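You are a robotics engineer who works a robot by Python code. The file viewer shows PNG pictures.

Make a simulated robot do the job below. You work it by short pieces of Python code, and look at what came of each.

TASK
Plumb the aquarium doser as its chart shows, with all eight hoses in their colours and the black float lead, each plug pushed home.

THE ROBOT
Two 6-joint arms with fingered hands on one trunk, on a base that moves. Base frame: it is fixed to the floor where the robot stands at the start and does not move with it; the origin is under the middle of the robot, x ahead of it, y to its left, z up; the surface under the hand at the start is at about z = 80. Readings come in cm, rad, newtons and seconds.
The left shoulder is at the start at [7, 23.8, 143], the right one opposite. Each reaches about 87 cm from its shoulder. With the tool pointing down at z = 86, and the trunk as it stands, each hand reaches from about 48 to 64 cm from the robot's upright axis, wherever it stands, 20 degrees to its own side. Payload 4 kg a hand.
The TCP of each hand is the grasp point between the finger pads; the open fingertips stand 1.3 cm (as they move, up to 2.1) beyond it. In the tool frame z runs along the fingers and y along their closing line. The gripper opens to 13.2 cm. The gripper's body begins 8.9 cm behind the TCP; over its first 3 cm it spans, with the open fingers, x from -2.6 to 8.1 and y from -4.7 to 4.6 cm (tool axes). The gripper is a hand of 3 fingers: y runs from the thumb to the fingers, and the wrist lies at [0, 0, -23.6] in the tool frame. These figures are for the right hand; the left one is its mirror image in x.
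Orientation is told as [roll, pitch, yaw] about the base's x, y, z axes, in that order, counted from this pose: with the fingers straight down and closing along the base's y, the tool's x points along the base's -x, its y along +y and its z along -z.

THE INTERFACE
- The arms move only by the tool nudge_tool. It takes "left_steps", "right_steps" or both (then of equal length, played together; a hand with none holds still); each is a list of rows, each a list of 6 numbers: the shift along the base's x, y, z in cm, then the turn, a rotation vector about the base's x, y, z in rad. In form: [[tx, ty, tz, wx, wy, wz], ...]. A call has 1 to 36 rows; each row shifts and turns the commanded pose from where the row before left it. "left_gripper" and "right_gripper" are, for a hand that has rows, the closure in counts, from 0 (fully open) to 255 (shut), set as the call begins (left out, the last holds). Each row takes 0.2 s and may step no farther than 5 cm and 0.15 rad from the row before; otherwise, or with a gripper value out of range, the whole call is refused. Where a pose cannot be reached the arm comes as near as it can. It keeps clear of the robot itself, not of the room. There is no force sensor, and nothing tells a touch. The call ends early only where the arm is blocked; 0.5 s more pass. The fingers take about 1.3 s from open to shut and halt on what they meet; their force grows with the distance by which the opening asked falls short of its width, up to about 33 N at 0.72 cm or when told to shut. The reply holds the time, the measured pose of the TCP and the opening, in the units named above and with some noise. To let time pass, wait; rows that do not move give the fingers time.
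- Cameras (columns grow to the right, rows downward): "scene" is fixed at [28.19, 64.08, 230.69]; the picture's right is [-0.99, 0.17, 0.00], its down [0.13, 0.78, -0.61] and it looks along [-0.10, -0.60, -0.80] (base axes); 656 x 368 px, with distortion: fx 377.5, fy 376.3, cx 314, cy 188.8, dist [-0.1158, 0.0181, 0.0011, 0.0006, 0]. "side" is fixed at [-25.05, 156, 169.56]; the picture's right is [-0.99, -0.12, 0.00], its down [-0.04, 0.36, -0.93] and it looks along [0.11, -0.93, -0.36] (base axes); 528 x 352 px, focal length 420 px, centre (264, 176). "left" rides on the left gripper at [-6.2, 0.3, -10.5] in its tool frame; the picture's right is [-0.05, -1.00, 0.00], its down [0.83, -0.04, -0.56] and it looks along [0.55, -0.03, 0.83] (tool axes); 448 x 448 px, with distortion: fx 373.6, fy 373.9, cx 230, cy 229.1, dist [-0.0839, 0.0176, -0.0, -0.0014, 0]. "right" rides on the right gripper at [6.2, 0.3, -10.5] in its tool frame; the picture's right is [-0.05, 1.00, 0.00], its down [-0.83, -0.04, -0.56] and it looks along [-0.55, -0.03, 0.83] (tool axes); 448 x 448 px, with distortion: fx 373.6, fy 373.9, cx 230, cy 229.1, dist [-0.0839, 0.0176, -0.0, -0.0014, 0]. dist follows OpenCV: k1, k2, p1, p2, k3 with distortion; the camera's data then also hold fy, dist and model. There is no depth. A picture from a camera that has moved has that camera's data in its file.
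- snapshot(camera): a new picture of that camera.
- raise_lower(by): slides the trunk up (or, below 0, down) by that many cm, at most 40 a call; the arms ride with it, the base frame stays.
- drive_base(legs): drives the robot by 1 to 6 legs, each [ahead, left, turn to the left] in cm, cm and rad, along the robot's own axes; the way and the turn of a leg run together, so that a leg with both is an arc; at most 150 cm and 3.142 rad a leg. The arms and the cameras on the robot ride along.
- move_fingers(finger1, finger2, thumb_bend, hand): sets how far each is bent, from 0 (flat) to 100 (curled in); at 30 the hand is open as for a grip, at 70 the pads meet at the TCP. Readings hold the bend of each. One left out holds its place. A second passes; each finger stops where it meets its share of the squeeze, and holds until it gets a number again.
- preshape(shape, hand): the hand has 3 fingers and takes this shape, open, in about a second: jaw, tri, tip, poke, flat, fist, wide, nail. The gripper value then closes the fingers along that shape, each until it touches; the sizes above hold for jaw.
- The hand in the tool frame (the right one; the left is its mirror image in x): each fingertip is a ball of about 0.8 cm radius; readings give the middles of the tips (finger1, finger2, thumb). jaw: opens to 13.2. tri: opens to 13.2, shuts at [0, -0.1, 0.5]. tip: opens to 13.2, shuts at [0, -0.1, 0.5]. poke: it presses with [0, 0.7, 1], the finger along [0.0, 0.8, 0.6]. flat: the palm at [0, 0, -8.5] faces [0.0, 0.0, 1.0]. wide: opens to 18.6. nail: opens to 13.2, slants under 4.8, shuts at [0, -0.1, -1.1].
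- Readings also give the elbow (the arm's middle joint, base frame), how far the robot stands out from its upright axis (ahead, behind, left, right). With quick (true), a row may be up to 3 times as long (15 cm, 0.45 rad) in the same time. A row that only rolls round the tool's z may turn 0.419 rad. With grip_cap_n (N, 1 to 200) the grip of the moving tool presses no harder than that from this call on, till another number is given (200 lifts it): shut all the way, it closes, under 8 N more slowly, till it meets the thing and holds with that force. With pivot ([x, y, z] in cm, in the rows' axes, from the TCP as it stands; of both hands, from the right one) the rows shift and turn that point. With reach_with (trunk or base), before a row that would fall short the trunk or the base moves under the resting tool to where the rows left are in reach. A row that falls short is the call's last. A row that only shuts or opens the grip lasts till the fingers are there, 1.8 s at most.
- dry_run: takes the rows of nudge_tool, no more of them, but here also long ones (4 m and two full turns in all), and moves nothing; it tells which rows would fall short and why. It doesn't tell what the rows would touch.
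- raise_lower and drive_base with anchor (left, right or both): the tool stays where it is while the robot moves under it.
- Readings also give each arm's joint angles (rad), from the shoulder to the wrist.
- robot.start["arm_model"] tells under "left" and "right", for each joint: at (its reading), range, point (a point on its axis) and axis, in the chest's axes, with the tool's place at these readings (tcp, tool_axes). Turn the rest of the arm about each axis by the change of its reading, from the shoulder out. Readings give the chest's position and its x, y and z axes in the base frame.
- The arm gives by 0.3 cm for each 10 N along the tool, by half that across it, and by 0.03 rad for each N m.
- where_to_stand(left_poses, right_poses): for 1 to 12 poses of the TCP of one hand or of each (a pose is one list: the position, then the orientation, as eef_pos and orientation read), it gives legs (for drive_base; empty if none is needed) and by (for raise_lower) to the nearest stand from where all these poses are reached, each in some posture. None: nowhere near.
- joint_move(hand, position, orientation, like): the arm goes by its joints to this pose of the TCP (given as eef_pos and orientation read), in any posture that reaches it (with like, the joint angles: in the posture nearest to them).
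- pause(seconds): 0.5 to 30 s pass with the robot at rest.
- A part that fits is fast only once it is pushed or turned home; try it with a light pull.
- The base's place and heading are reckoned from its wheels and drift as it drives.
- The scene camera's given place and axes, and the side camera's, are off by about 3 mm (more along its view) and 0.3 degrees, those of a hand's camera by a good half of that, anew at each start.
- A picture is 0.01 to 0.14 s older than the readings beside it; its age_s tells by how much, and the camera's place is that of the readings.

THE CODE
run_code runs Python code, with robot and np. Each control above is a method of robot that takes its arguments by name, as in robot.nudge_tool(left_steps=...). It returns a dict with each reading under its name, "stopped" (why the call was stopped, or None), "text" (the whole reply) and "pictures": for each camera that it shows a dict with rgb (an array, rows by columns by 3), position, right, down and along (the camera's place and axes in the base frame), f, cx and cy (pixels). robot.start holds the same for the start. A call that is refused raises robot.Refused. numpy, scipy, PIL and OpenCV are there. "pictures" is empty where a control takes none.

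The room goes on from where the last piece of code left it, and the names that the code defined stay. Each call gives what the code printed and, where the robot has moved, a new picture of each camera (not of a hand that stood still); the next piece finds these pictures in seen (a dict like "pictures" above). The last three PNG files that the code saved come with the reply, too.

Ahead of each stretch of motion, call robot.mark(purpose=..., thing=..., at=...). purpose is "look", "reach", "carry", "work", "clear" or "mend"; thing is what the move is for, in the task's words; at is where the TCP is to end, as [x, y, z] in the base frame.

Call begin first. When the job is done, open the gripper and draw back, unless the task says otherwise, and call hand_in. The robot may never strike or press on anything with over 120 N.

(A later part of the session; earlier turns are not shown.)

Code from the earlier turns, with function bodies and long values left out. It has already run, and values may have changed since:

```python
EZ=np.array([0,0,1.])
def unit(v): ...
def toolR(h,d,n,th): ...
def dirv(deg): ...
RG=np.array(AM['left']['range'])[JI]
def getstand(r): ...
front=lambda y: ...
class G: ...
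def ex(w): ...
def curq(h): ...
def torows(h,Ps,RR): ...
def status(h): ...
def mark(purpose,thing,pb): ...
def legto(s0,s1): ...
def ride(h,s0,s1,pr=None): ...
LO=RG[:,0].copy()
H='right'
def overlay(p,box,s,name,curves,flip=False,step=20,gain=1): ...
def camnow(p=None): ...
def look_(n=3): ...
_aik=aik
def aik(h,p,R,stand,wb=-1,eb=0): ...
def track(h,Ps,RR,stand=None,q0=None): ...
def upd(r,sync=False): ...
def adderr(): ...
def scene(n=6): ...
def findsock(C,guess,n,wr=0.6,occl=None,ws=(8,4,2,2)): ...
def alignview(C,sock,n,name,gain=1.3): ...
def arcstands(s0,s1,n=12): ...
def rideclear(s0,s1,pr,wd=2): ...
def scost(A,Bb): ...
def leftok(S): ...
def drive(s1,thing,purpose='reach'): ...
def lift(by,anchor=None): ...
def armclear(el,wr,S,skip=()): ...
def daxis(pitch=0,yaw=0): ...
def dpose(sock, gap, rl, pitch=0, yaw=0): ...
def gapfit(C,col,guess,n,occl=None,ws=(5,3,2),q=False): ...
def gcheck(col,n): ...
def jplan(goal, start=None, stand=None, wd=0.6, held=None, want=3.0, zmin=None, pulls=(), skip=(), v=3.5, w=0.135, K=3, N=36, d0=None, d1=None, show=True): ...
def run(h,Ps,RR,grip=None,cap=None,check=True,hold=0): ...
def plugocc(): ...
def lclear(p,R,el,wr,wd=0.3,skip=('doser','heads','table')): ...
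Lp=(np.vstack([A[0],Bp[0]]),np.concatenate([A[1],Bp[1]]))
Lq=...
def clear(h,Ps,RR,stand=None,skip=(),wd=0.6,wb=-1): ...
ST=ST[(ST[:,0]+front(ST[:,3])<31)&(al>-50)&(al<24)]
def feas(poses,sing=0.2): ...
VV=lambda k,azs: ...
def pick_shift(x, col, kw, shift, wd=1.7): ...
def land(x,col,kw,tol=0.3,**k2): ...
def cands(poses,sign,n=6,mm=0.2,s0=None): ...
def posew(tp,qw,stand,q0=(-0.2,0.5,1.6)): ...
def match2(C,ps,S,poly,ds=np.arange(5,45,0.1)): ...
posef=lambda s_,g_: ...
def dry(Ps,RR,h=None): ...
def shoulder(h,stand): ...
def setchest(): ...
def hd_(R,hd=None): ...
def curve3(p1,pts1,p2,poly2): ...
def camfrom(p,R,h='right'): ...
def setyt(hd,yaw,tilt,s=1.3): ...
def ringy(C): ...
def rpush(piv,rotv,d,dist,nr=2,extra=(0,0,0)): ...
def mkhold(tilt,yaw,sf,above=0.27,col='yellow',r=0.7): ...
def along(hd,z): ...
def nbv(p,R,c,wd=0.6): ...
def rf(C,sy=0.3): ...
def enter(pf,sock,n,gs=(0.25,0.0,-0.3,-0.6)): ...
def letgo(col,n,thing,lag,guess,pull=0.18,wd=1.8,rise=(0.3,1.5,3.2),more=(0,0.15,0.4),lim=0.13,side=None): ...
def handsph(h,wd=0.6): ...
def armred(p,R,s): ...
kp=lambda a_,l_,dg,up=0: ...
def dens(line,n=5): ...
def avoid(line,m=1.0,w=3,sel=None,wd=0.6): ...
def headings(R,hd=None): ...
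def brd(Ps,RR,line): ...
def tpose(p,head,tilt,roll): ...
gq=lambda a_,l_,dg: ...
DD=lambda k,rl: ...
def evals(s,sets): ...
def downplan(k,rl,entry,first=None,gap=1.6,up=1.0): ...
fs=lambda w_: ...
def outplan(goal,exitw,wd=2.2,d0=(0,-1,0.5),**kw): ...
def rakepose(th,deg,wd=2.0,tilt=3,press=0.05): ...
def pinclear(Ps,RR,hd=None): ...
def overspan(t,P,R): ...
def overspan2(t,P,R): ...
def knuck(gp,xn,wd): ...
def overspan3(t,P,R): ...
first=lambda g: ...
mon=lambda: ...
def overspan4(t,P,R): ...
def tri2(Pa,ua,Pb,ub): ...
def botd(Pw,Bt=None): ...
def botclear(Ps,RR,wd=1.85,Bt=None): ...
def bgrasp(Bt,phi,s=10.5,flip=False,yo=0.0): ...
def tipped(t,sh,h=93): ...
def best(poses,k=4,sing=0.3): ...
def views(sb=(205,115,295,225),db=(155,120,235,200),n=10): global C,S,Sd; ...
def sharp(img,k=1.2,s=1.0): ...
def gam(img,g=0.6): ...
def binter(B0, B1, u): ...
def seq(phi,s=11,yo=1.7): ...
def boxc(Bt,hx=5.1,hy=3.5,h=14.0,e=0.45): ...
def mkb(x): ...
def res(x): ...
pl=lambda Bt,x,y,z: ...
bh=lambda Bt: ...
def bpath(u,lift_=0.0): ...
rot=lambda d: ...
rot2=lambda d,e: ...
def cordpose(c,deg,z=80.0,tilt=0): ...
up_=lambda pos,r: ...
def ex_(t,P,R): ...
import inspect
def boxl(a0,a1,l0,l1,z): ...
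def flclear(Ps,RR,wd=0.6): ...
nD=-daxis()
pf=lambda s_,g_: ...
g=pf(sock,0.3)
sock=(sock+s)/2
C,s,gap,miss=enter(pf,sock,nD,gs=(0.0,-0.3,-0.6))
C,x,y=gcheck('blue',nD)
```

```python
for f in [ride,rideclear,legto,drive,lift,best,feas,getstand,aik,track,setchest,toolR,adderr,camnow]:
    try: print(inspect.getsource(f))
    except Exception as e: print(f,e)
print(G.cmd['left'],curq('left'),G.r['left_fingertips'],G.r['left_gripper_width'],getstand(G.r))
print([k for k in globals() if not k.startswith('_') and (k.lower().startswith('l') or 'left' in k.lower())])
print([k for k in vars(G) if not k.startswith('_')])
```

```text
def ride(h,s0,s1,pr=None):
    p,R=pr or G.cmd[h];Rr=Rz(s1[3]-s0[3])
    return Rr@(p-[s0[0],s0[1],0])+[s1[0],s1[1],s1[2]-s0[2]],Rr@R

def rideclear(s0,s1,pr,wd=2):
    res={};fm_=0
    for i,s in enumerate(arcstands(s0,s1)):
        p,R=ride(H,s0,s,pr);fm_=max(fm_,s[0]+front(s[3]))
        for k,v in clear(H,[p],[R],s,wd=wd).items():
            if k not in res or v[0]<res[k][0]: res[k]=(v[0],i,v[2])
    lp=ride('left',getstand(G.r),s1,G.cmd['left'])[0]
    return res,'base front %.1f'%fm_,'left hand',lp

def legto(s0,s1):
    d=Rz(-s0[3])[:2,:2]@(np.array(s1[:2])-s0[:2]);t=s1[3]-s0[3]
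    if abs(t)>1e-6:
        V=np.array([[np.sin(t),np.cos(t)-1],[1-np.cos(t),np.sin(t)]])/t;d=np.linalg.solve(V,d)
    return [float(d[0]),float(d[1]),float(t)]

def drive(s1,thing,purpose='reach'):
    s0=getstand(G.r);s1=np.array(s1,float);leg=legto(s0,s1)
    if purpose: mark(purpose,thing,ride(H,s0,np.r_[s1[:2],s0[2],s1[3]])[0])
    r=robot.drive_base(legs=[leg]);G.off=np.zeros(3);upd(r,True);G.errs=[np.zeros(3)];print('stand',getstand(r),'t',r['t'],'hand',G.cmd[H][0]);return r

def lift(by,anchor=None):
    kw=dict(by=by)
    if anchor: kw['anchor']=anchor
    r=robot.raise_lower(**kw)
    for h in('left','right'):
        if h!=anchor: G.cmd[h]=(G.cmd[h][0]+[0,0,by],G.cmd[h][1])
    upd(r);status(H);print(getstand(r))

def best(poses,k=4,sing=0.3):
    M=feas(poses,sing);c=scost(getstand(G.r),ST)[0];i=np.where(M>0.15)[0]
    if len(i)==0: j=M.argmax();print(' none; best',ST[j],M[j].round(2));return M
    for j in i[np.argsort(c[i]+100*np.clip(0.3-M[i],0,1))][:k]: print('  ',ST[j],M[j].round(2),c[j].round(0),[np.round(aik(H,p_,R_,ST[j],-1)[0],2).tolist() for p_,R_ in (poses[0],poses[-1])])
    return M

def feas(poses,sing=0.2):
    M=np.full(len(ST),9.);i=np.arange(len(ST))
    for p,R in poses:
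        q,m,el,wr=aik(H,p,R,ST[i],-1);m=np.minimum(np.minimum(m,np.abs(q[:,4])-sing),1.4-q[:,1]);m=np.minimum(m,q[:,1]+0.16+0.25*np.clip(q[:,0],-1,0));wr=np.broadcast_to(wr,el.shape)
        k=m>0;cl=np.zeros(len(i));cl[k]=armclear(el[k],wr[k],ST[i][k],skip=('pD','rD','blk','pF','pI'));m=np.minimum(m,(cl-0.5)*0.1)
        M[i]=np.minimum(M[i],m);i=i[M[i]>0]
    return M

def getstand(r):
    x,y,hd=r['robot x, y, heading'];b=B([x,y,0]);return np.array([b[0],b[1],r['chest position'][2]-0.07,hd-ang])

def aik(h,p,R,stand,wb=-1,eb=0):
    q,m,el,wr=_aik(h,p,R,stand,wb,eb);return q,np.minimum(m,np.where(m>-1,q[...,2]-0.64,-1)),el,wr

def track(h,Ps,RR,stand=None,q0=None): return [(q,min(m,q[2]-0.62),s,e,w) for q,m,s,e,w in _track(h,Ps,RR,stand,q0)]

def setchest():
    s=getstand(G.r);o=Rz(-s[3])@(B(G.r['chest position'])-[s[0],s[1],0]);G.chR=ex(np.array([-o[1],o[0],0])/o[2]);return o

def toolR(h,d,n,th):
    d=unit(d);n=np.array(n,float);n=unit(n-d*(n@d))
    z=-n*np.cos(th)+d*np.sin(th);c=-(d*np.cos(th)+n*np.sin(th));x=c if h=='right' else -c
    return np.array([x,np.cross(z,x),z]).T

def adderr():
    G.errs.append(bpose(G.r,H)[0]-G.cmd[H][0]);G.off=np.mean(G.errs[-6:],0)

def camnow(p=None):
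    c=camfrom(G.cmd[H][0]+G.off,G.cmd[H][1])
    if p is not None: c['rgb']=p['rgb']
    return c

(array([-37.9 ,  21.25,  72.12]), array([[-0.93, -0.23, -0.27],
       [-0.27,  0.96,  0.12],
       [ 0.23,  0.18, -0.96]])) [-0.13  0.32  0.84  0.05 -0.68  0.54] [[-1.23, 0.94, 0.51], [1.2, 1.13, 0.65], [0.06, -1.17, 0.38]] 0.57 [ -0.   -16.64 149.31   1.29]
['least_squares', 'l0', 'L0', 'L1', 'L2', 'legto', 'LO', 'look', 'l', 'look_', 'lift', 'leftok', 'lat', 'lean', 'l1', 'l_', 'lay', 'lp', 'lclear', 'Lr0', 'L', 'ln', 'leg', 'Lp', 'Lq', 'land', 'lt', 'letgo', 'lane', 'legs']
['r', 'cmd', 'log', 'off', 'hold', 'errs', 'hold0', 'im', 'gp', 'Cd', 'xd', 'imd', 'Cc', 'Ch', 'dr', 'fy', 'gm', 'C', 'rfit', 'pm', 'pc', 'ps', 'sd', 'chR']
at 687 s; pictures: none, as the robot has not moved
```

```python
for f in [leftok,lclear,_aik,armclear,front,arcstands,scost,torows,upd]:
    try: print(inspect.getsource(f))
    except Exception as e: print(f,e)
print(Lp if 'Lp' in globals() else None,Lq,LO if np.size(LO)<50 else np.shape(LO))
print(ST.shape,ST.min(0),ST.max(0));print(G.cmd[H],curq(H))
print(type(G.log),len(G.log));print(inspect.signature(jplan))
```

```text
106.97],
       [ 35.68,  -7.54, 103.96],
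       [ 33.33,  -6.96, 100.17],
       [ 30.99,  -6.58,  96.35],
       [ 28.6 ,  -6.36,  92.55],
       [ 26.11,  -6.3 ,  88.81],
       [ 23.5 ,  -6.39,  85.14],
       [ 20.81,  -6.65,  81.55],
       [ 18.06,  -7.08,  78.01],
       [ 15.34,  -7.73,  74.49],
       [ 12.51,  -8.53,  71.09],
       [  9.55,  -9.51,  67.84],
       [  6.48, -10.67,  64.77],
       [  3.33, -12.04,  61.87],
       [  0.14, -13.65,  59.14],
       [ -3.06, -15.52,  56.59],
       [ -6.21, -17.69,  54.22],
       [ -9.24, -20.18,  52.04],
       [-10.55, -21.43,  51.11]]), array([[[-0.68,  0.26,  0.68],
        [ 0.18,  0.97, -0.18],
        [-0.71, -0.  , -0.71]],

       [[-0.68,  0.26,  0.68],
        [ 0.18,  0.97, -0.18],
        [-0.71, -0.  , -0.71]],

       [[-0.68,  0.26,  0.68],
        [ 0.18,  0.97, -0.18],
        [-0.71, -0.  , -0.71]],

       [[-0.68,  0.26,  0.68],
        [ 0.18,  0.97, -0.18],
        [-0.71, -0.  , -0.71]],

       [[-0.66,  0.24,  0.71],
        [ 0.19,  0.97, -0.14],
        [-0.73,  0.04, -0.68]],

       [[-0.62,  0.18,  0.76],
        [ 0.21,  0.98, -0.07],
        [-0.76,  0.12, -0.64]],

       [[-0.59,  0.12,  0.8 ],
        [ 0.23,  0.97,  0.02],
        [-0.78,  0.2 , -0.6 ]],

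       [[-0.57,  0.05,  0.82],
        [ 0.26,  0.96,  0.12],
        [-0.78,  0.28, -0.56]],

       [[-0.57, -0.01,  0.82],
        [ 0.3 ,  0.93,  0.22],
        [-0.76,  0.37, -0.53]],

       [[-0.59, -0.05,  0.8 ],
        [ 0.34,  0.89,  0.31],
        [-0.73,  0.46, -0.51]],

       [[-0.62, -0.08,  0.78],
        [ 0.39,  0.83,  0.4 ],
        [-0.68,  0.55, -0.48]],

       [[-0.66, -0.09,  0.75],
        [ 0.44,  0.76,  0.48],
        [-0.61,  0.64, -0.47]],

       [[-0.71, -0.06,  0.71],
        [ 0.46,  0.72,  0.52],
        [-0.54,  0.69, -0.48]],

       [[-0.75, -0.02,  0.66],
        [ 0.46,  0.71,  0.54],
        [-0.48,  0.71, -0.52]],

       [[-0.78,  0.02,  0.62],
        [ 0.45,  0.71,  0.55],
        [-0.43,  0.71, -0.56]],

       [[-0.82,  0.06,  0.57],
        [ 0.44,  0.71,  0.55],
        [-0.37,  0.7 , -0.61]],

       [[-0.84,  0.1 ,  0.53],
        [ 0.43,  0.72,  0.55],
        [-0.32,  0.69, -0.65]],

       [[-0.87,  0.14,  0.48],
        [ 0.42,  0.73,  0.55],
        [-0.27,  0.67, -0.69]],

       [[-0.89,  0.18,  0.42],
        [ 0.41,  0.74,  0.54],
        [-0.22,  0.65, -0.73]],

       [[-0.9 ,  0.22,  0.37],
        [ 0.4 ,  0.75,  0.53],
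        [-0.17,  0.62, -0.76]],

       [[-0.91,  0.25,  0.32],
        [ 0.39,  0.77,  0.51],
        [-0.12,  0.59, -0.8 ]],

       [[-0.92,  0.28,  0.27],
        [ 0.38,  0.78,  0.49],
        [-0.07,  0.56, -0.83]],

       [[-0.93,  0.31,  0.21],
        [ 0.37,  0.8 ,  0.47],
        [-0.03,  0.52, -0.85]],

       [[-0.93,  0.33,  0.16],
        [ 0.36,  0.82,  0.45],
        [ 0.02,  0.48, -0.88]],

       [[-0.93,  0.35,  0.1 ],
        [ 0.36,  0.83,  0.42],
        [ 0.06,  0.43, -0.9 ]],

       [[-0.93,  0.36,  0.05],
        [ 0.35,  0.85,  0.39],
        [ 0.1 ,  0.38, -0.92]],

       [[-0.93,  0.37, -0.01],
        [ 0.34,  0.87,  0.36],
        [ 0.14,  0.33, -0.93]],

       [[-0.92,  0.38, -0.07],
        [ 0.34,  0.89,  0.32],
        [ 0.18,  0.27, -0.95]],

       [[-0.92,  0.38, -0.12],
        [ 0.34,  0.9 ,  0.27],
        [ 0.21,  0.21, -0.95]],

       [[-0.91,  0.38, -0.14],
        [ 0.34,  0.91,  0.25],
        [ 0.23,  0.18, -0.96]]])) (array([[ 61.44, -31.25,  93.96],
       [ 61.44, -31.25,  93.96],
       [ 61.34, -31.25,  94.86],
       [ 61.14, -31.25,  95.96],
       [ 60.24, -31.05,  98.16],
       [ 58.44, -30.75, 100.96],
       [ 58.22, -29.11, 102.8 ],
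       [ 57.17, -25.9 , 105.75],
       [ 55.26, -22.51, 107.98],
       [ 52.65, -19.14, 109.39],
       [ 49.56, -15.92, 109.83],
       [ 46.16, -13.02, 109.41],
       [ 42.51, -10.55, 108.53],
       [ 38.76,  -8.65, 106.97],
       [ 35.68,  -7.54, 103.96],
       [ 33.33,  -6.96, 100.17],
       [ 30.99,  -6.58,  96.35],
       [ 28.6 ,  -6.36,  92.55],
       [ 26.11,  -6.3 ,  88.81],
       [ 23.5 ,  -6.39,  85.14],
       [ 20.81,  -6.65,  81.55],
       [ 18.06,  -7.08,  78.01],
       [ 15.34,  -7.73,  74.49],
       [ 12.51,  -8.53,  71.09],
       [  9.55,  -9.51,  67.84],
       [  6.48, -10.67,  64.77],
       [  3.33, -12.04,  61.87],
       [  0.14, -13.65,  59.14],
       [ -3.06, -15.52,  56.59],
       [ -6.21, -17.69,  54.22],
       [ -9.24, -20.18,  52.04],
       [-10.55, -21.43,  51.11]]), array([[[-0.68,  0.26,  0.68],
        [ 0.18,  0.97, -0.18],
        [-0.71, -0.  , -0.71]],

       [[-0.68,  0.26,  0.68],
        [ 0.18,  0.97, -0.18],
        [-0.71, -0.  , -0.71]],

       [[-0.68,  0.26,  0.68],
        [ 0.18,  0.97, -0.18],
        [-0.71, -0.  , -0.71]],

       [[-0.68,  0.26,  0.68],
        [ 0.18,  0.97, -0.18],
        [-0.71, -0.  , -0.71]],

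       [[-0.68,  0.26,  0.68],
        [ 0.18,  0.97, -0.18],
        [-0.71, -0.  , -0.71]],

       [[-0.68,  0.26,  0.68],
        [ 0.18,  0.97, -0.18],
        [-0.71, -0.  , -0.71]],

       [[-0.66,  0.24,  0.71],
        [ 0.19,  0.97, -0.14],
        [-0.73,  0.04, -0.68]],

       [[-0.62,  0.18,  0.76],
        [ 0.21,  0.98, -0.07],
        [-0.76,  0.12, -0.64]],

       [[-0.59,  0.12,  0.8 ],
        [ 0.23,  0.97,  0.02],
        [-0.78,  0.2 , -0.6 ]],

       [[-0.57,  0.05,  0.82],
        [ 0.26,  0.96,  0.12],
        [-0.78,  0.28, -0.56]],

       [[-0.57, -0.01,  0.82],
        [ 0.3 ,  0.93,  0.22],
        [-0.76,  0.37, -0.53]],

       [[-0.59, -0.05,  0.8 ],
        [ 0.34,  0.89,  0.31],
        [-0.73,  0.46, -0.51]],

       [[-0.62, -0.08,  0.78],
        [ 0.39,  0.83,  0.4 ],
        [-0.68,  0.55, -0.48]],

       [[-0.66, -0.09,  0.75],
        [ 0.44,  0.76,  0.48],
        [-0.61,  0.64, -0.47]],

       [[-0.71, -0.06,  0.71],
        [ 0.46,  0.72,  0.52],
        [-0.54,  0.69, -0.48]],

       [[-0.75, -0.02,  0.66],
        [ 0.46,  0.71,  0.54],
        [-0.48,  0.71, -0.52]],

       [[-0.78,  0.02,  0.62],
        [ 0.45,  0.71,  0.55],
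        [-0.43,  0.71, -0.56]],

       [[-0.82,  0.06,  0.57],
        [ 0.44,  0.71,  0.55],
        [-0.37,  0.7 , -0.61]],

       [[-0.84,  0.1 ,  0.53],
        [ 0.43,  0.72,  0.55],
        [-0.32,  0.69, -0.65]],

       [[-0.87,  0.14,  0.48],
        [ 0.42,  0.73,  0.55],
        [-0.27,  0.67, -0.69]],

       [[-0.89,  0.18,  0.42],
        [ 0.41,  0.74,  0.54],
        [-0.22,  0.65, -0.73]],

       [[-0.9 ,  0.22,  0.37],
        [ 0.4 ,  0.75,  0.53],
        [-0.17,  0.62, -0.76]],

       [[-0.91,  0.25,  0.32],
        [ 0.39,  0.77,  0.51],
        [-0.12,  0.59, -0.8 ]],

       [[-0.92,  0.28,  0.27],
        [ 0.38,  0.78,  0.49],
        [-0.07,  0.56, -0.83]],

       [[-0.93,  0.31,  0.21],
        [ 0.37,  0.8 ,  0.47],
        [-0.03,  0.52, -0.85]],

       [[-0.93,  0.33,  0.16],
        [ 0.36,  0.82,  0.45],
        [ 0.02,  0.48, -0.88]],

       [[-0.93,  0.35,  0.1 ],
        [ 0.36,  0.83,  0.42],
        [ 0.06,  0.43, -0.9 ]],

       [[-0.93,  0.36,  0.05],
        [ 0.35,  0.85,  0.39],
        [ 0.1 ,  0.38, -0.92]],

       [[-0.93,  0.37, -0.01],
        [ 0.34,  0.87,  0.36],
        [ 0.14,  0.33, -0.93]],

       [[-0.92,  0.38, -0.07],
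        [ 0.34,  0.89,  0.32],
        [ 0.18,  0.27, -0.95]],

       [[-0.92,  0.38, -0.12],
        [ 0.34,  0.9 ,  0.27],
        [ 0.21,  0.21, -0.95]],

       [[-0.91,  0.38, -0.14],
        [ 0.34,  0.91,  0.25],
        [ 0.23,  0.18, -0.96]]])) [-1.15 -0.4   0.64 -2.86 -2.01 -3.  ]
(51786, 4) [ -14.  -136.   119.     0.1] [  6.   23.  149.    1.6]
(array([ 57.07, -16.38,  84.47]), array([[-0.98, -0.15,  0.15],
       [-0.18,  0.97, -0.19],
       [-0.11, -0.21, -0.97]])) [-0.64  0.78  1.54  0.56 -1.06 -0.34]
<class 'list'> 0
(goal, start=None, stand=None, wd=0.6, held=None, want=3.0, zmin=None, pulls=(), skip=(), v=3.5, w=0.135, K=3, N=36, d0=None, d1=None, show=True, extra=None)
at 687 s; pictures: none, as the robot has not moved
```

```python
print([(k,np.shape(globals()[k]) if not isinstance(globals()[k],tuple) else 'tuple') for k in ['L0','L1','L2','Lr0','lp','LO']])
```

```text
[('L0', ()), ('L1', ()), ('L2', ()), ('Lr0', 'tuple'), ('lp', 'tuple'), ('LO', (6,))]
at 687 s; pictures: none, as the robot has not moved
```

```python
def lpose(p,az,el_,spin=0):
    # left tool: z along azimuth az, el_ deg below horizontal; camera side up, then spin about z
    z=dirv(az)*np.cos(np.radians(el_))-EZ*np.sin(np.radians(el_));x=unit(-EZ+z*(z@EZ));R=np.array([x,np.cross(z,x),z]).T
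    return np.array(p,float),ex(z*np.radians(spin))@R
print(np.round(lpose((0,0,0),-15,45)[1],2))
pR,RRr=G.cmd[H];gR=dpose(sock+daxis()*0.7,1.0,12)
s0=getstand(G.r)
SS=np.array([[a,l,z,h] for a in np.arange(-2,10.1,2) for l in np.arange(-24,16,3) for z in (149.3,144,139) for h in np.arange(-0.2,1.3,0.1)]);SS=SS[SS[:,0]+front(SS[:,3])<31.5]
def rmarg(poses,SS):
    M=np.full(len(SS),9.);
    for p,R in poses:
        q,m,el,wr=aik(H,p,R,SS,-1);m=np.minimum(np.minimum(m,np.abs(q[:,4])-0.3),1.4-q[:,1]);m=np.minimum(m,q[:,1]+0.16+0.25*np.clip(q[:,0],-1,0));wr=np.broadcast_to(wr,el.shape)
        m=np.minimum(m,(armclear(el,wr,SS,skip=('pD','rD','blk','pF'))-0.5)*0.1);M=np.minimum(M,m)
    return M,el,wr
MR,elR,wrR=rmarg([gR,(pR,RRr)],SS);k=MR>0.15;SS=SS[k];MR=MR[k];elR=elR[k];wrR=wrR[k];print(len(SS))
def segd(A0,A1,B0,B1):
    u=np.linspace(0,1,7);A=A0[:,None]+(A1-A0)[:,None]*u[None,:,None];Bq=B0[:,None]+(B1-B0)[:,None]*u[None,:,None]
    return np.linalg.norm(A[:,:,None]-Bq[:,None],axis=3).min((1,2))
res=[]
for pt in [(66.5,-17,95),(64,-16,95),(68,-19,95)]:
 for az in (-30,-45,-60,-75,-90):
  for el_ in (30,40,50,60):
   for spin in (-60,-30,0,30,60):
    p,R=lpose(pt,az,el_,spin);q,m,el,wr=aik('left',p,R,SS,-1);wr=np.broadcast_to(wr,el.shape)
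    q2,m2,_,_=aik('left',p,R,SS,1);m=np.minimum(m,np.abs(q[:,4])-0.25)
    d1=segd(el,wr,elR,wrR)-10.5;d2=segd(np.broadcast_to(p-R[:,2]*10,el.shape),wr,np.broadcast_to(pR-RRr[:,2]*10,el.shape),wrR)-9.5;d3=segd(el,wr,np.broadcast_to(pR-RRr[:,2]*10,el.shape),wrR)-10
    cl,_=lclear(p,R,el,wr,skip=('doser','doser1','doser2','heads','table'))
    sc=np.minimum(np.minimum(m,MR),np.minimum(np.minimum(np.minimum(d1,d2),d3),cl)*0.07)
    for j in np.where(sc>0.18)[0]: res.append((scost(s0,SS[j:j+1])[0,0],round(sc[j],2),SS[j].round(1).tolist(),pt,az,el_,spin,np.round(q[j],2).tolist()))
res.sort(key=lambda r_:r_[0]-60*min(r_[1],0.3));print(len(res))
for r_ in res[:12]: print(r_)
```

```text
[[-0.68  0.26  0.68]
 [ 0.18  0.97 -0.18]
 [-0.71  0.   -0.71]]
662
0
at 687 s; pictures: none, as the robot has not moved
```

```python
print(SS.min(0),SS.max(0))
res=[]
for pt in [(66.5,-17,95),(64,-16,95),(68,-19,95),(62,-15,95)]:
 for az in (-15,-30,-45,-60,-75,-90):
  for el_ in (15,25,35,45,60):
   for spin in (-60,-30,0,30,60):
    p,R=lpose(pt,az,el_,spin)
    for wb in (-1,1):
     q,m,el,wr=aik('left',p,R,SS,wb);wr=np.broadcast_to(wr,el.shape);m=np.minimum(m,np.abs(q[:,4])-0.25)
     if m.max()<0.05: continue
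     d1=segd(el,wr,elR,wrR)-10.5;d2=segd(np.broadcast_to(p-R[:,2]*10,el.shape),wr,np.broadcast_to(pR-RRr[:,2]*10,el.shape),wrR)-9.5;d3=segd(el,wr,np.broadcast_to(pR-RRr[:,2]*10,el.shape),wrR)-10
     cl,nm=lclear(p,R,el,wr,skip=('doser','doser1','doser2','heads','table'))
     sc=np.minimum(np.minimum(m,MR),np.minimum(np.minimum(np.minimum(d1,d2),d3),cl)*0.07)
     j=sc.argmax();res.append((round(sc[j],2),SS[j].round(1).tolist(),pt,az,el_,spin,wb,np.round(q[j],2).tolist(),np.round([m[j],MR[j],d1[j],d2[j],d3[j],cl[j]],1).tolist(),nm[j]))
res.sort(key=lambda r_:-r_[0]);print(len(res))
for r_ in res[:14]: print(r_)
print(shoulder('left',np.array([8,0,144,0.]))[0],shoulder('right',np.array([8,0,144,0.]))[0])
```

```text
[ -2. -24. 139.   0.] [  8.   15.  149.3   1.2]
0
[ 15.28  21.85 144.39] [ 15.27 -25.68 143.76]
at 687 s; pictures: none, as the robot has not moved
```

```python
print(RG.tolist())
SS=np.array([[a,l,z,h] for a in np.arange(-2,10.1,2) for l in np.arange(-30,24,3) for z in (149.3,144,139,134,129,124) for h in np.arange(-0.7,1.0,0.1)]);SS=SS[SS[:,0]+front(SS[:,3])<32.5]
def rmarg(poses,SS):
    M=np.full(len(SS),9.);
    for p,R in poses:
        q,m,el,wr=aik(H,p,R,SS,-1);m=np.minimum(np.minimum(m,np.abs(q[:,4])-0.2),1.5-q[:,1]);m=np.minimum(m,q[:,1]+0.3+0.25*np.clip(q[:,0],-1,0));wr=np.broadcast_to(wr,el.shape)
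        m=np.minimum(m,(armclear(el,wr,SS,skip=('pD','rD','blk','pF'))-0.5)*0.1);M=np.minimum(M,m)
    return M,el,wr,q
MR,elR,wrR,qR=rmarg([gR,(pR,RRr)],SS);k=MR>0.08;SS=SS[k];MR=MR[k];elR=elR[k];wrR=wrR[k];qR=qR[k];print(len(SS),SS.min(0),SS.max(0))
res=[]
for pt in [(68,-16,95),(64,-15.5,95),(61.5,-15.5,95)]:
 for az in (-45,-60,-75,-90,-105):
  for el_ in (10,20,30,40,55):
   for spin in (-60,-30,0,30,60):
    p,R=lpose(pt,az,el_,spin)
    for wb in (-1,1):
     q,m,el,wr=aik('left',p,R,SS,wb);wr=np.broadcast_to(wr,el.shape);m=np.minimum(m,np.abs(q[:,4])-0.2)
     i=np.where(m>0.03)[0]
     if len(i)==0: continue
     q,m,el,wr=q[i],m[i],el[i],wr[i];hb=np.broadcast_to(pR-RRr[:,2]*10,el.shape)
     d1=segd(el,wr,elR[i],wrR[i])-10.5;d2=segd(np.broadcast_to(p-R[:,2]*10,el.shape),wr,hb,wrR[i])-9.5;d3=segd(el,wr,hb,wrR[i])-10
     cl,nm=lclear(p,R,el,wr,skip=('doser','doser1','doser2','heads','table'))
     sc=np.minimum(np.minimum(m,MR[i]),np.minimum(np.minimum(np.minimum(d1,d2),d3),cl)*0.07)
     j=sc.argmax();res.append((round(sc[j],2),SS[i][j].round(1).tolist(),pt,az,el_,spin,wb,np.round(q[j],2).tolist(),np.round(qR[i][j],2).tolist(),np.round([m[j],MR[i][j],d1[j],d2[j],d3[j],cl[j]],1).tolist(),nm[j]))
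res.sort(key=lambda r_:-r_[0]);print(len(res))
for r_ in res[:14]: print(r_)
```

```text
[[-1.15192, 2.96706], [-0.40143, 2.56563], [0.03491, 2.51327], [-2.86234, 2.86234], [-2.00713, 2.00713], [-3.00197, 3.00197]]
1620 [ -2.  -30.  124.   -0.3] [  8.   21.  149.3   0.9]
155
(np.float64(0.07), [4.0, 21.0, 124.0, -0.3], (64, -15.5, 95), -90, 20, -60, -1, [0.79, -0.33, 0.78, 0.94, -1.09, 1.28], [0.57, -0.2, 1.36, -0.34, -1.74, -2.04], [0.1, 0.1, 11.3, 2.3, 11.7, 3.1], 'BL')
(np.float64(0.07), [4.0, 21.0, 124.0, -0.3], (64, -15.5, 95), -90, 20, -60, 1, [0.79, -0.33, 0.78, -2.2, 1.09, -1.87], [0.57, -0.2, 1.36, -0.34, -1.74, -2.04], [0.1, 0.1, 11.3, 2.3, 11.7, 3.1], 'BL')
(np.float64(0.07), [4.0, 21.0, 124.0, -0.3], (64, -15.5, 95), -90, 20, -30, -1, [0.79, -0.33, 0.78, 0.94, -1.09, 0.75], [0.57, -0.2, 1.36, -0.34, -1.74, -2.04], [0.1, 0.1, 11.3, 2.3, 11.7, 1.9], 'BL')
(np.float64(0.07), [4.0, 21.0, 124.0, -0.3], (64, -15.5, 95), -90, 20, -30, 1, [0.79, -0.33, 0.78, -2.2, 1.09, -2.39], [0.57, -0.2, 1.36, -0.34, -1.74, -2.04], [0.1, 0.1, 11.3, 2.3, 11.7, 1.9], 'BL')
(np.float64(0.07), [4.0, 21.0, 124.0, -0.3], (64, -15.5, 95), -90, 20, 0, -1, [0.79, -0.33, 0.78, 0.94, -1.09, 0.23], [0.57, -0.2, 1.36, -0.34, -1.74, -2.04], [0.1, 0.1, 11.3, 2.3, 11.7, 1.9], 'BL')
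(np.float64(0.07), [4.0, 21.0, 124.0, -0.3], (64, -15.5, 95), -90, 20, 0, 1, [0.79, -0.33, 0.78, -2.2, 1.09, -2.91], [0.57, -0.2, 1.36, -0.34, -1.74, -2.04], [0.1, 0.1, 11.3, 2.3, 11.7, 1.9], 'BL')
(np.float64(0.07), [4.0, 21.0, 124.0, -0.3], (64, -15.5, 95), -90, 20, 30, -1, [0.79, -0.33, 0.78, 0.94, -1.09, -0.29], [0.57, -0.2, 1.36, -0.34, -1.74, -2.04], [0.1, 0.1, 11.3, 2.3, 11.7, 3.5], 'BL')
(np.float64(0.07), [4.0, 21.0, 124.0, -0.3], (64, -15.5, 95), -90, 20, 30, 1, [0.79, -0.33, 0.78, -2.2, 1.09, 2.85], [0.57, -0.2, 1.36, -0.34, -1.74, -2.04], [0.1, 0.1, 11.3, 2.3, 11.7, 3.5], 'BL')
(np.float64(0.07), [4.0, 21.0, 124.0, -0.3], (64, -15.5, 95), -90, 20, 60, -1, [0.79, -0.33, 0.78, 0.94, -1.09, -0.82], [0.57, -0.2, 1.36, -0.34, -1.74, -2.04], [0.1, 0.1, 11.3, 2.3, 11.7, 5.8], 'BL')
(np.float64(0.07), [4.0, 21.0, 124.0, -0.3], (64, -15.5, 95), -90, 20, 60, 1, [0.79, -0.33, 0.78, -2.2, 1.09, 2.32], [0.57, -0.2, 1.36, -0.34, -1.74, -2.04], [0.1, 0.1, 11.3, 2.3, 11.7, 5.8], 'BL')
(np.float64(0.07), [2.0, 21.0, 124.0, -0.3], (61.5, -15.5, 95), -90, 10, -60, -1, [0.76, -0.31, 0.72, 1.2, -1.04, 1.07], [0.64, -0.2, 1.25, -0.33, -1.7, -2.01], [0.1, 0.1, 12.4, 1.0, 12.2, 5.5], 'cBL')
(np.float64(0.07), [2.0, 21.0, 124.0, -0.3], (61.5, -15.5, 95), -90, 10, -60, 1, [0.76, -0.31, 0.72, -1.94, 1.04, -2.07], [0.64, -0.2, 1.25, -0.33, -1.7, -2.01], [0.1, 0.1, 12.4, 1.0, 12.2, 5.5], 'cBL')
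(np.float64(0.07), [2.0, 21.0, 124.0, -0.3], (61.5, -15.5, 95), -90, 10, -30, -1, [0.76, -0.31, 0.72, 1.2, -1.04, 0.55], [0.64, -0.2, 1.25, -0.33, -1.7, -2.01], [0.1, 0.1, 12.4, 1.0, 12.2, 4.2], 'BL')
(np.float64(0.07), [2.0, 21.0, 124.0, -0.3], (61.5, -15.5, 95), -90, 10, -30, 1, [0.76, -0.31, 0.72, -1.94, 1.04, -2.59], [0.64, -0.2, 1.25, -0.33, -1.7, -2.01], [0.1, 0.1, 12.4, 1.0, 12.2, 4.2], 'BL')
at 687 s; pictures: none, as the robot has not moved
```

```python
S=scene(10);overlay(S,np.array([175,170,235,260]),10,'b.png',[],step=10)
p,R=G.cmd[H];hd=G.hold;piv=p+G.off+R@(hd['sh']+hd['d']*0.6);print(piv)
G.fy=0.047;nD=-daxis()
rotv=-daxis()*np.radians(9)+np.array([0,0,-0.012])
E_=ex(rotv);pe=piv+E_@(p-piv);print(flclear([pe],[E_@R]),clear(H,[pe],[E_@R],skip=('pI','table','FL')),(E_@R)[:,2])
rpush(piv,rotv,daxis(),0.12,nr=4,extra=(0,0.08,0))
C,x,y=gcheck('blue',nD);print(mon())
```

```text
[ 59.68 -16.08  85.23]
[1.8] {'cFL': (3.0, 0, 41), 'heads': (0.05, 0, 18), 'doser': (-0.01, 0, 1)} [ 0.15 -0.34 -0.93]
t=688.4 right [ 57.32 -16.53  84.5 ] err [ 0.14 -0.15 -0.01] [-0.01, 0.005, -0.001] w 0.39 q [-0.49  0.69  1.46  0.45 -1.29 -0.41] tips [[1.25, 1.01, -1.25], [-1.18, 1.11, -1.0], [-0.06, -1.19, -1.18]]
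refit2 [-0.1  -0.02  0.    0.49] dpitch -3.7 res -0.09 sh [-1.93 -0.19 -0.42]
tips s [3.35 0.93 1.9 ] above [0.23 0.43 0.41] yaw 3.8 tilt 10.4
ring [ 59.2  -15.92  85.52   0.96] gap 0.493 lat 0.062 r 0.691 yaw 0.1 rms 0.30
[188.53, 185.44, 193.73]
at 688 s; pictures: scene, right, side, b.png, a.png
```

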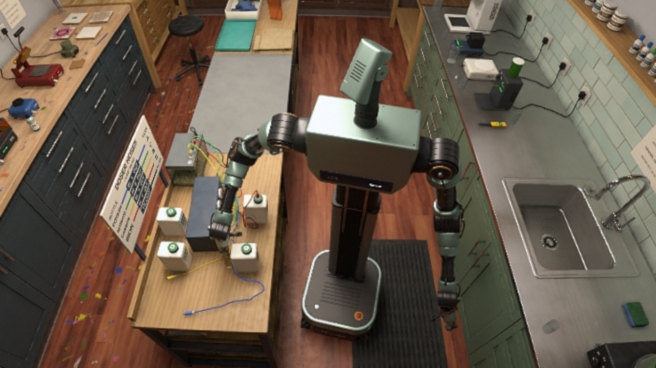

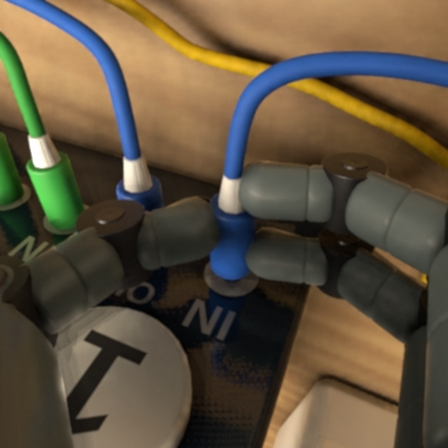

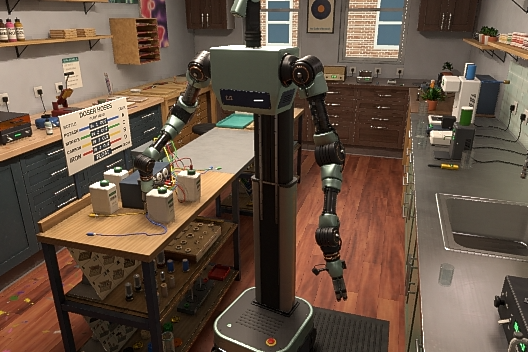

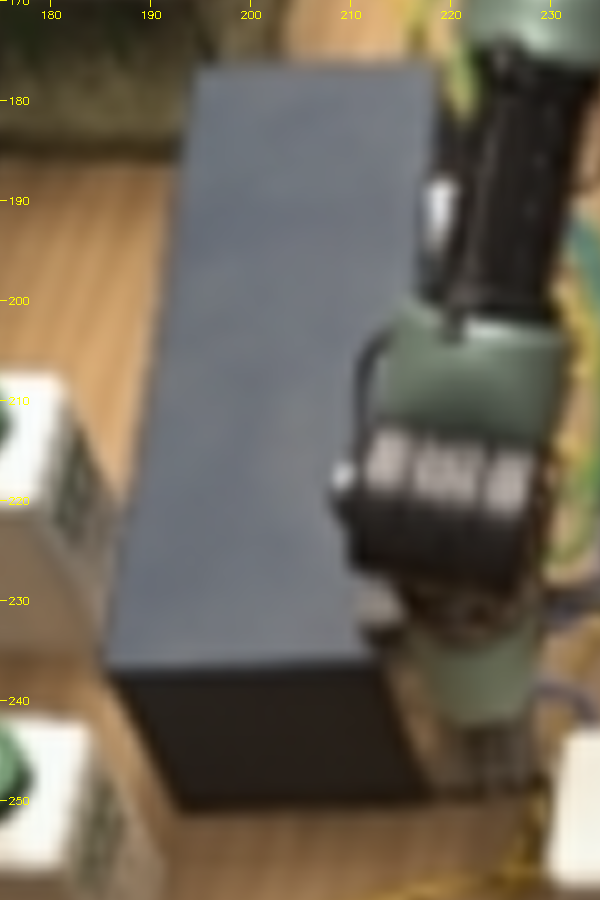

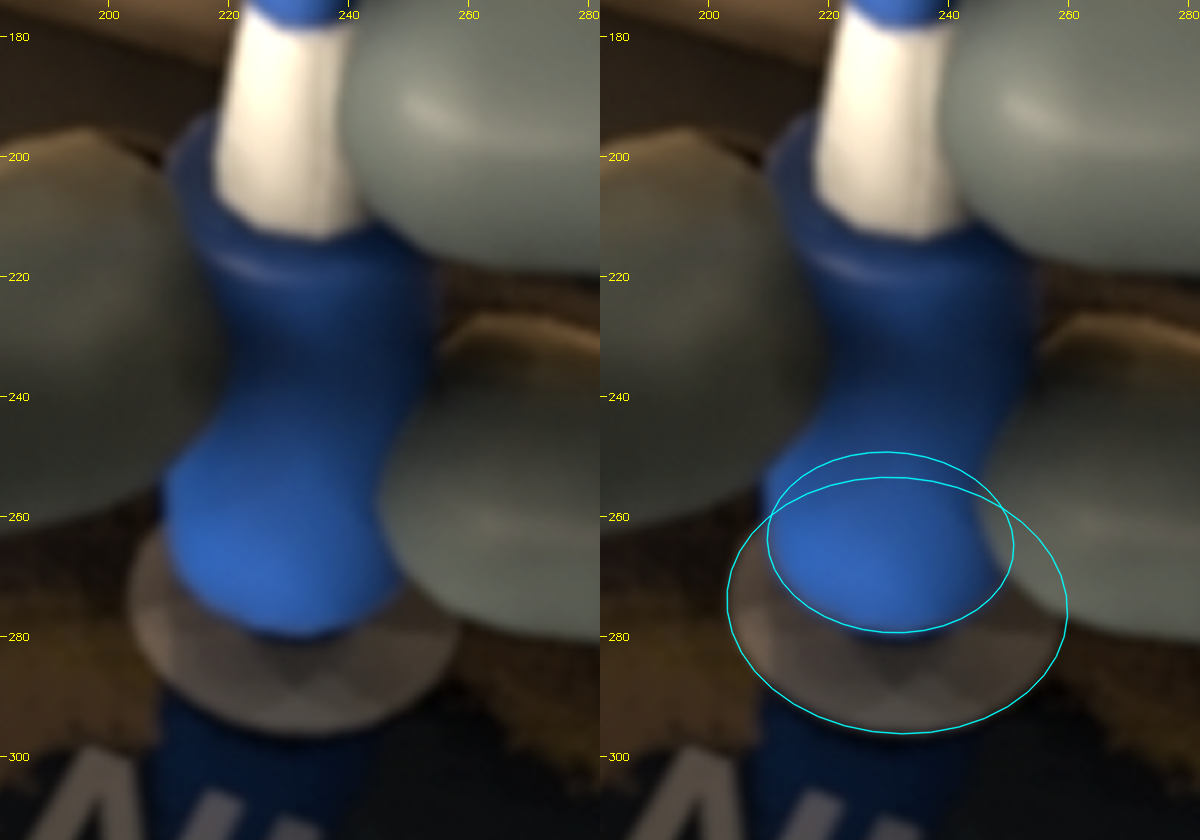

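```python
def cant(n):
    p,R=G.cmd[H];d=R@G.hold['d'];return np.cross(d,-np.array(n))
def pinpos(s_=0.6):
    p,R=G.cmd[H];hd=G.hold;return p+G.off+R@(hd['sh']+hd['d']*s_)
ct=cant(nD);piv=pinpos(0.6);print(np.degrees(ct),piv)
rotv=ct+np.array([0,-0.01,0]);p,R=G.cmd[H];E_=ex(rotv);print(flclear([piv+E_@(p-piv)],[E_@R]))
rpush(piv,rotv,daxis(),0.15,nr=3)
C,x,y=gcheck('blue',nD);print(mon(),np.degrees(cant(nD)),pinpos())
```

```text
[ 0.15 -3.17 -0.56] [ 59.72 -16.06  85.1 ]
[1.3]
t=689.3 right [ 57.38 -16.45  84.22] err [ 0.   -0.1  -0.12] [-0.008, 0.006, -0.007] w 0.38 q [-0.5   0.66  1.48  0.36 -1.29 -0.35] tips [[1.22, 0.92, -1.2], [-1.18, 1.11, -1.0], [-0.06, -1.19, -1.18]]
refit2 [-0.02 -0.    0.    0.01] dpitch 0.2 res 0.00 sh [-1.92 -0.19 -0.43]
tips s [3.29 0.91 1.89] above [0.2  0.43 0.41] yaw 3.8 tilt 10.3
ring [ 59.34 -15.93  85.44   0.96] gap 0.545 lat 0.024 r 0.704 yaw 0.7 rms 0.31
[188.55, 185.44, 193.73] [-0.03  0.73 -0.07] [ 59.86 -16.05  85.1 ]
at 689 s; pictures: scene, right, side, a.png
```

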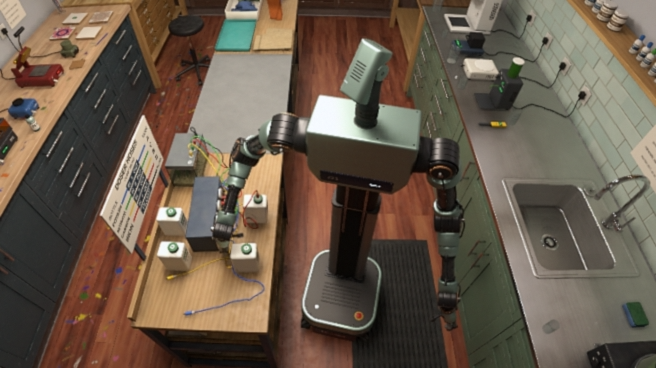

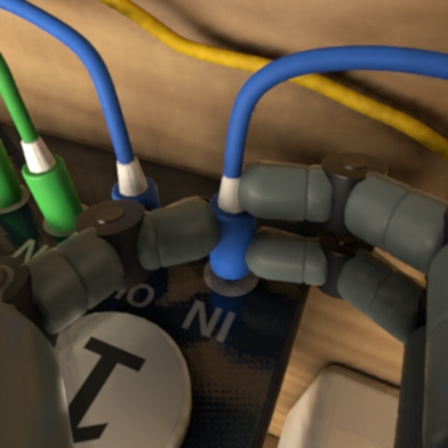

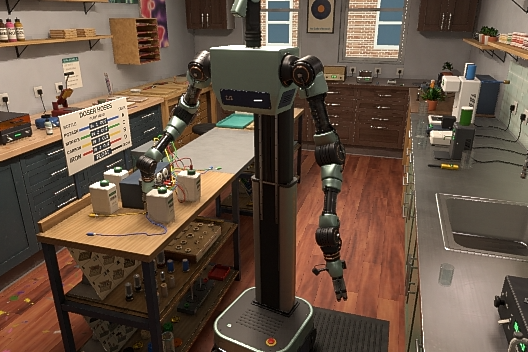

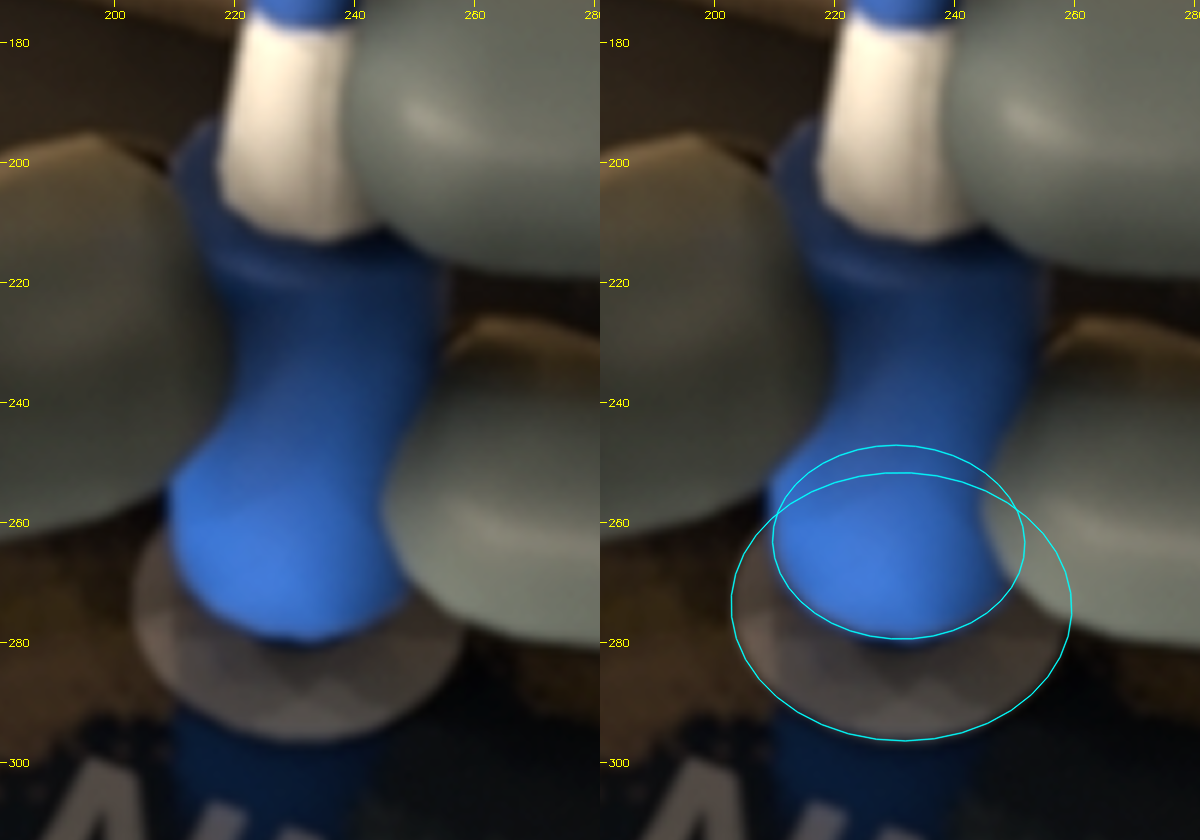

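```python
piv=pinpos(0.6)
rpush(piv,[0,-0.008,0],daxis(),0.32,nr=1)
C,x,y=gcheck('blue',nD);print(mon(),np.degrees(cant(nD)),pinpos())
```

```text
t=689.9 right [ 57.58 -16.43  84.19] err [-0.12 -0.1  -0.13] [-0.008, 0.011, -0.002] w 0.38 q [-0.5   0.66  1.48  0.35 -1.28 -0.35] tips [[1.22, 0.92, -1.2], [-1.18, 1.11, -1.0], [-0.06, -1.19, -1.18]]
refit2 [-0.01  0.01  0.   -0.15] dpitch 0.1 res 0.02 sh [-1.92 -0.18 -0.43]
tips s [3.29 0.91 1.89] above [0.2  0.43 0.41] yaw 4.0 tilt 10.1
ring [ 59.66 -15.92  85.36   0.98] gap 0.459 lat 0.034 r 0.700 yaw 0.6 rms 0.23
[188.48, 185.46, 193.77] [-0.06  1.36  0.02] [ 60.18 -16.02  85.1 ]
at 690 s; pictures: scene, side, a.png
```

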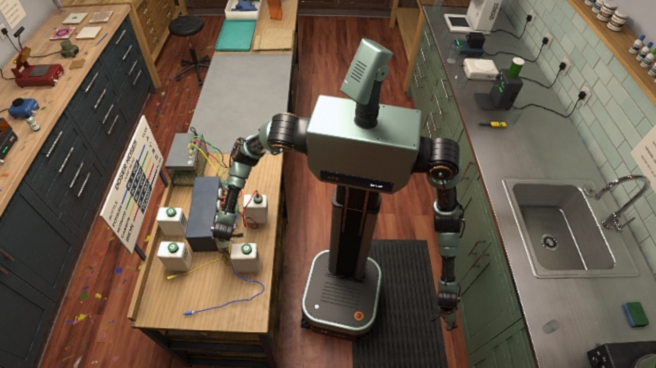

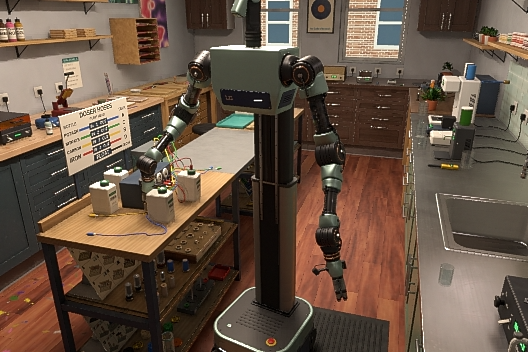

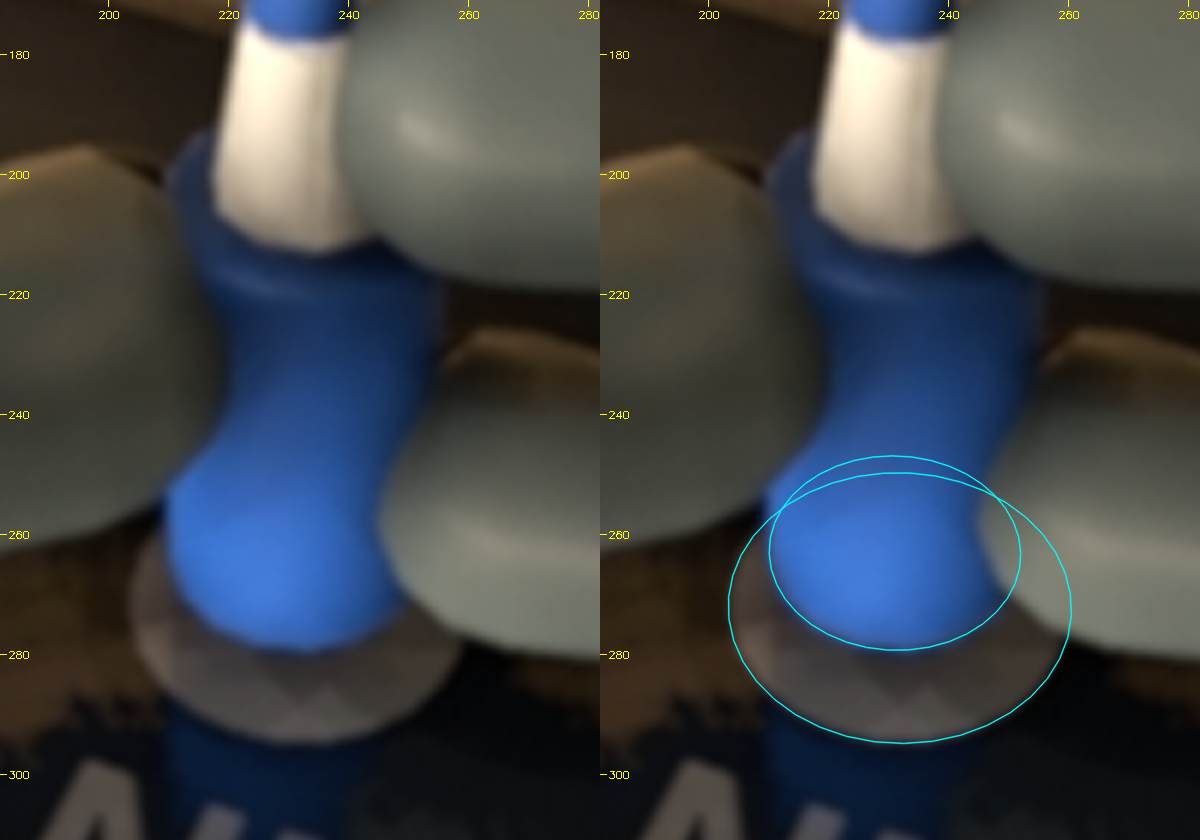

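```python
piv=pinpos(0.6)
rpush(piv,[0,0,0],daxis(),0.3,nr=1)
C,x,y=gcheck('blue',nD);print(mon(),np.degrees(cant(nD)),pinpos())
```

```text
t=690.6 right [ 57.83 -16.35  84.23] err [-0.17 -0.03 -0.09] [-0.006, 0.009, -0.002] w 0.36 q [-0.5   0.67  1.47  0.36 -1.28 -0.35] tips [[1.22, 0.92, -1.2], [-1.18, 1.11, -1.0], [-0.06, -1.19, -1.18]]
refit2 [-0.02  0.02  0.    0.66] dpitch -0.6 res -0.02 sh [-1.9  -0.16 -0.42]
tips s [3.27 0.89 1.89] above [0.18 0.43 0.41] yaw 3.3 tilt 10.7
ring [ 59.94 -15.89  85.3    0.98] gap 0.412 lat 0.043 r 0.703 yaw 0.0 rms 0.20
[188.16, 184.66, 193.83] [-0.03  0.57 -0.38] [ 60.46 -15.99  85.07]
at 691 s; pictures: scene, right, side, a.png
```

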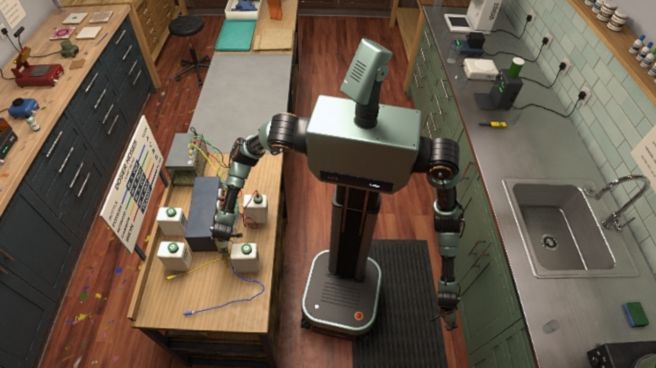

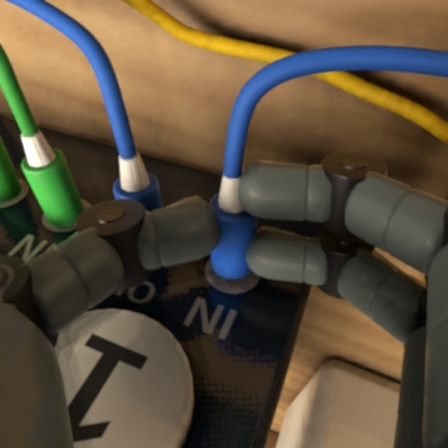

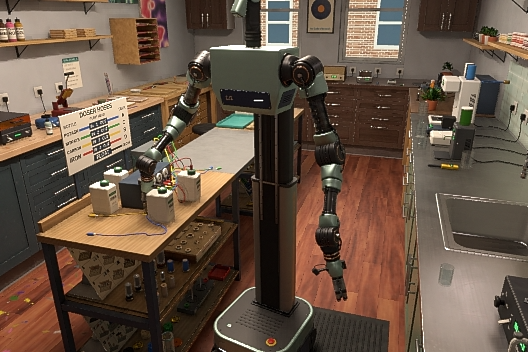

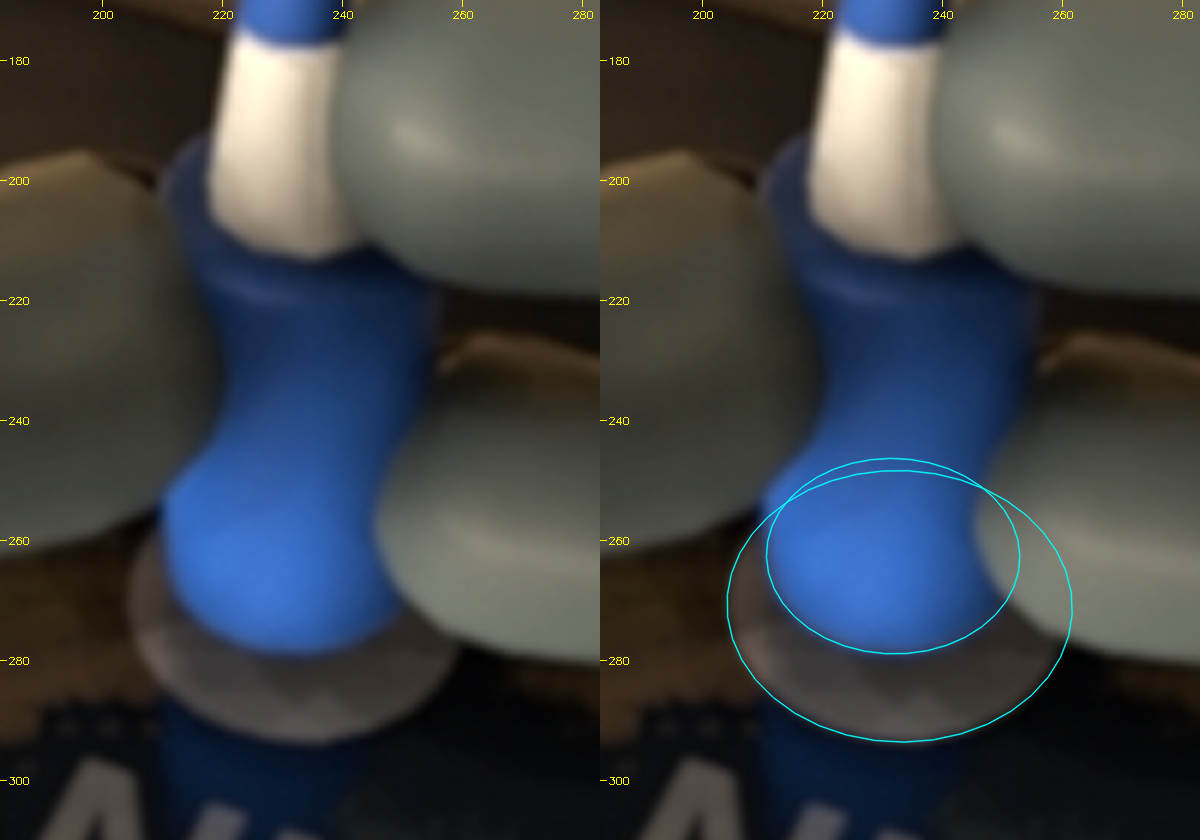

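```python
piv=pinpos(0.6)
rpush(piv,[0,0,-0.006],daxis(),0.3,nr=1,extra=(0,0.02,-0.16))
C,x,y=gcheck('blue',nD);print(mon(),np.degrees(cant(nD)),pinpos())
```

```text
t=691.1 right [ 58.06 -16.4   84.22] err [-0.24 -0.13  0.06] [-0.008, 0.004, 0.003] w 0.36 q [-0.49  0.67  1.46  0.36 -1.27 -0.35] tips [[1.24, 0.9, -1.05], [-1.18, 1.11, -1.0], [-0.06, -1.19, -1.18]]
refit2 [-0.01 -0.    0.   -0.  ] dpitch 1.2 res 0.04 sh [-1.9  -0.16 -0.45]
tips s [3.26 0.88 1.88] above [0.07 0.42 0.41] yaw 3.3 tilt 9.5
ring [ 60.24 -15.9   85.04   1.01] gap 0.243 lat 0.033 r 0.698 yaw 0.3 rms 0.25
[188.12, 184.59, 193.84] [-0.08  1.67 -0.46] [ 60.76 -15.95  84.95]
at 691 s; pictures: scene, side, a.png
```

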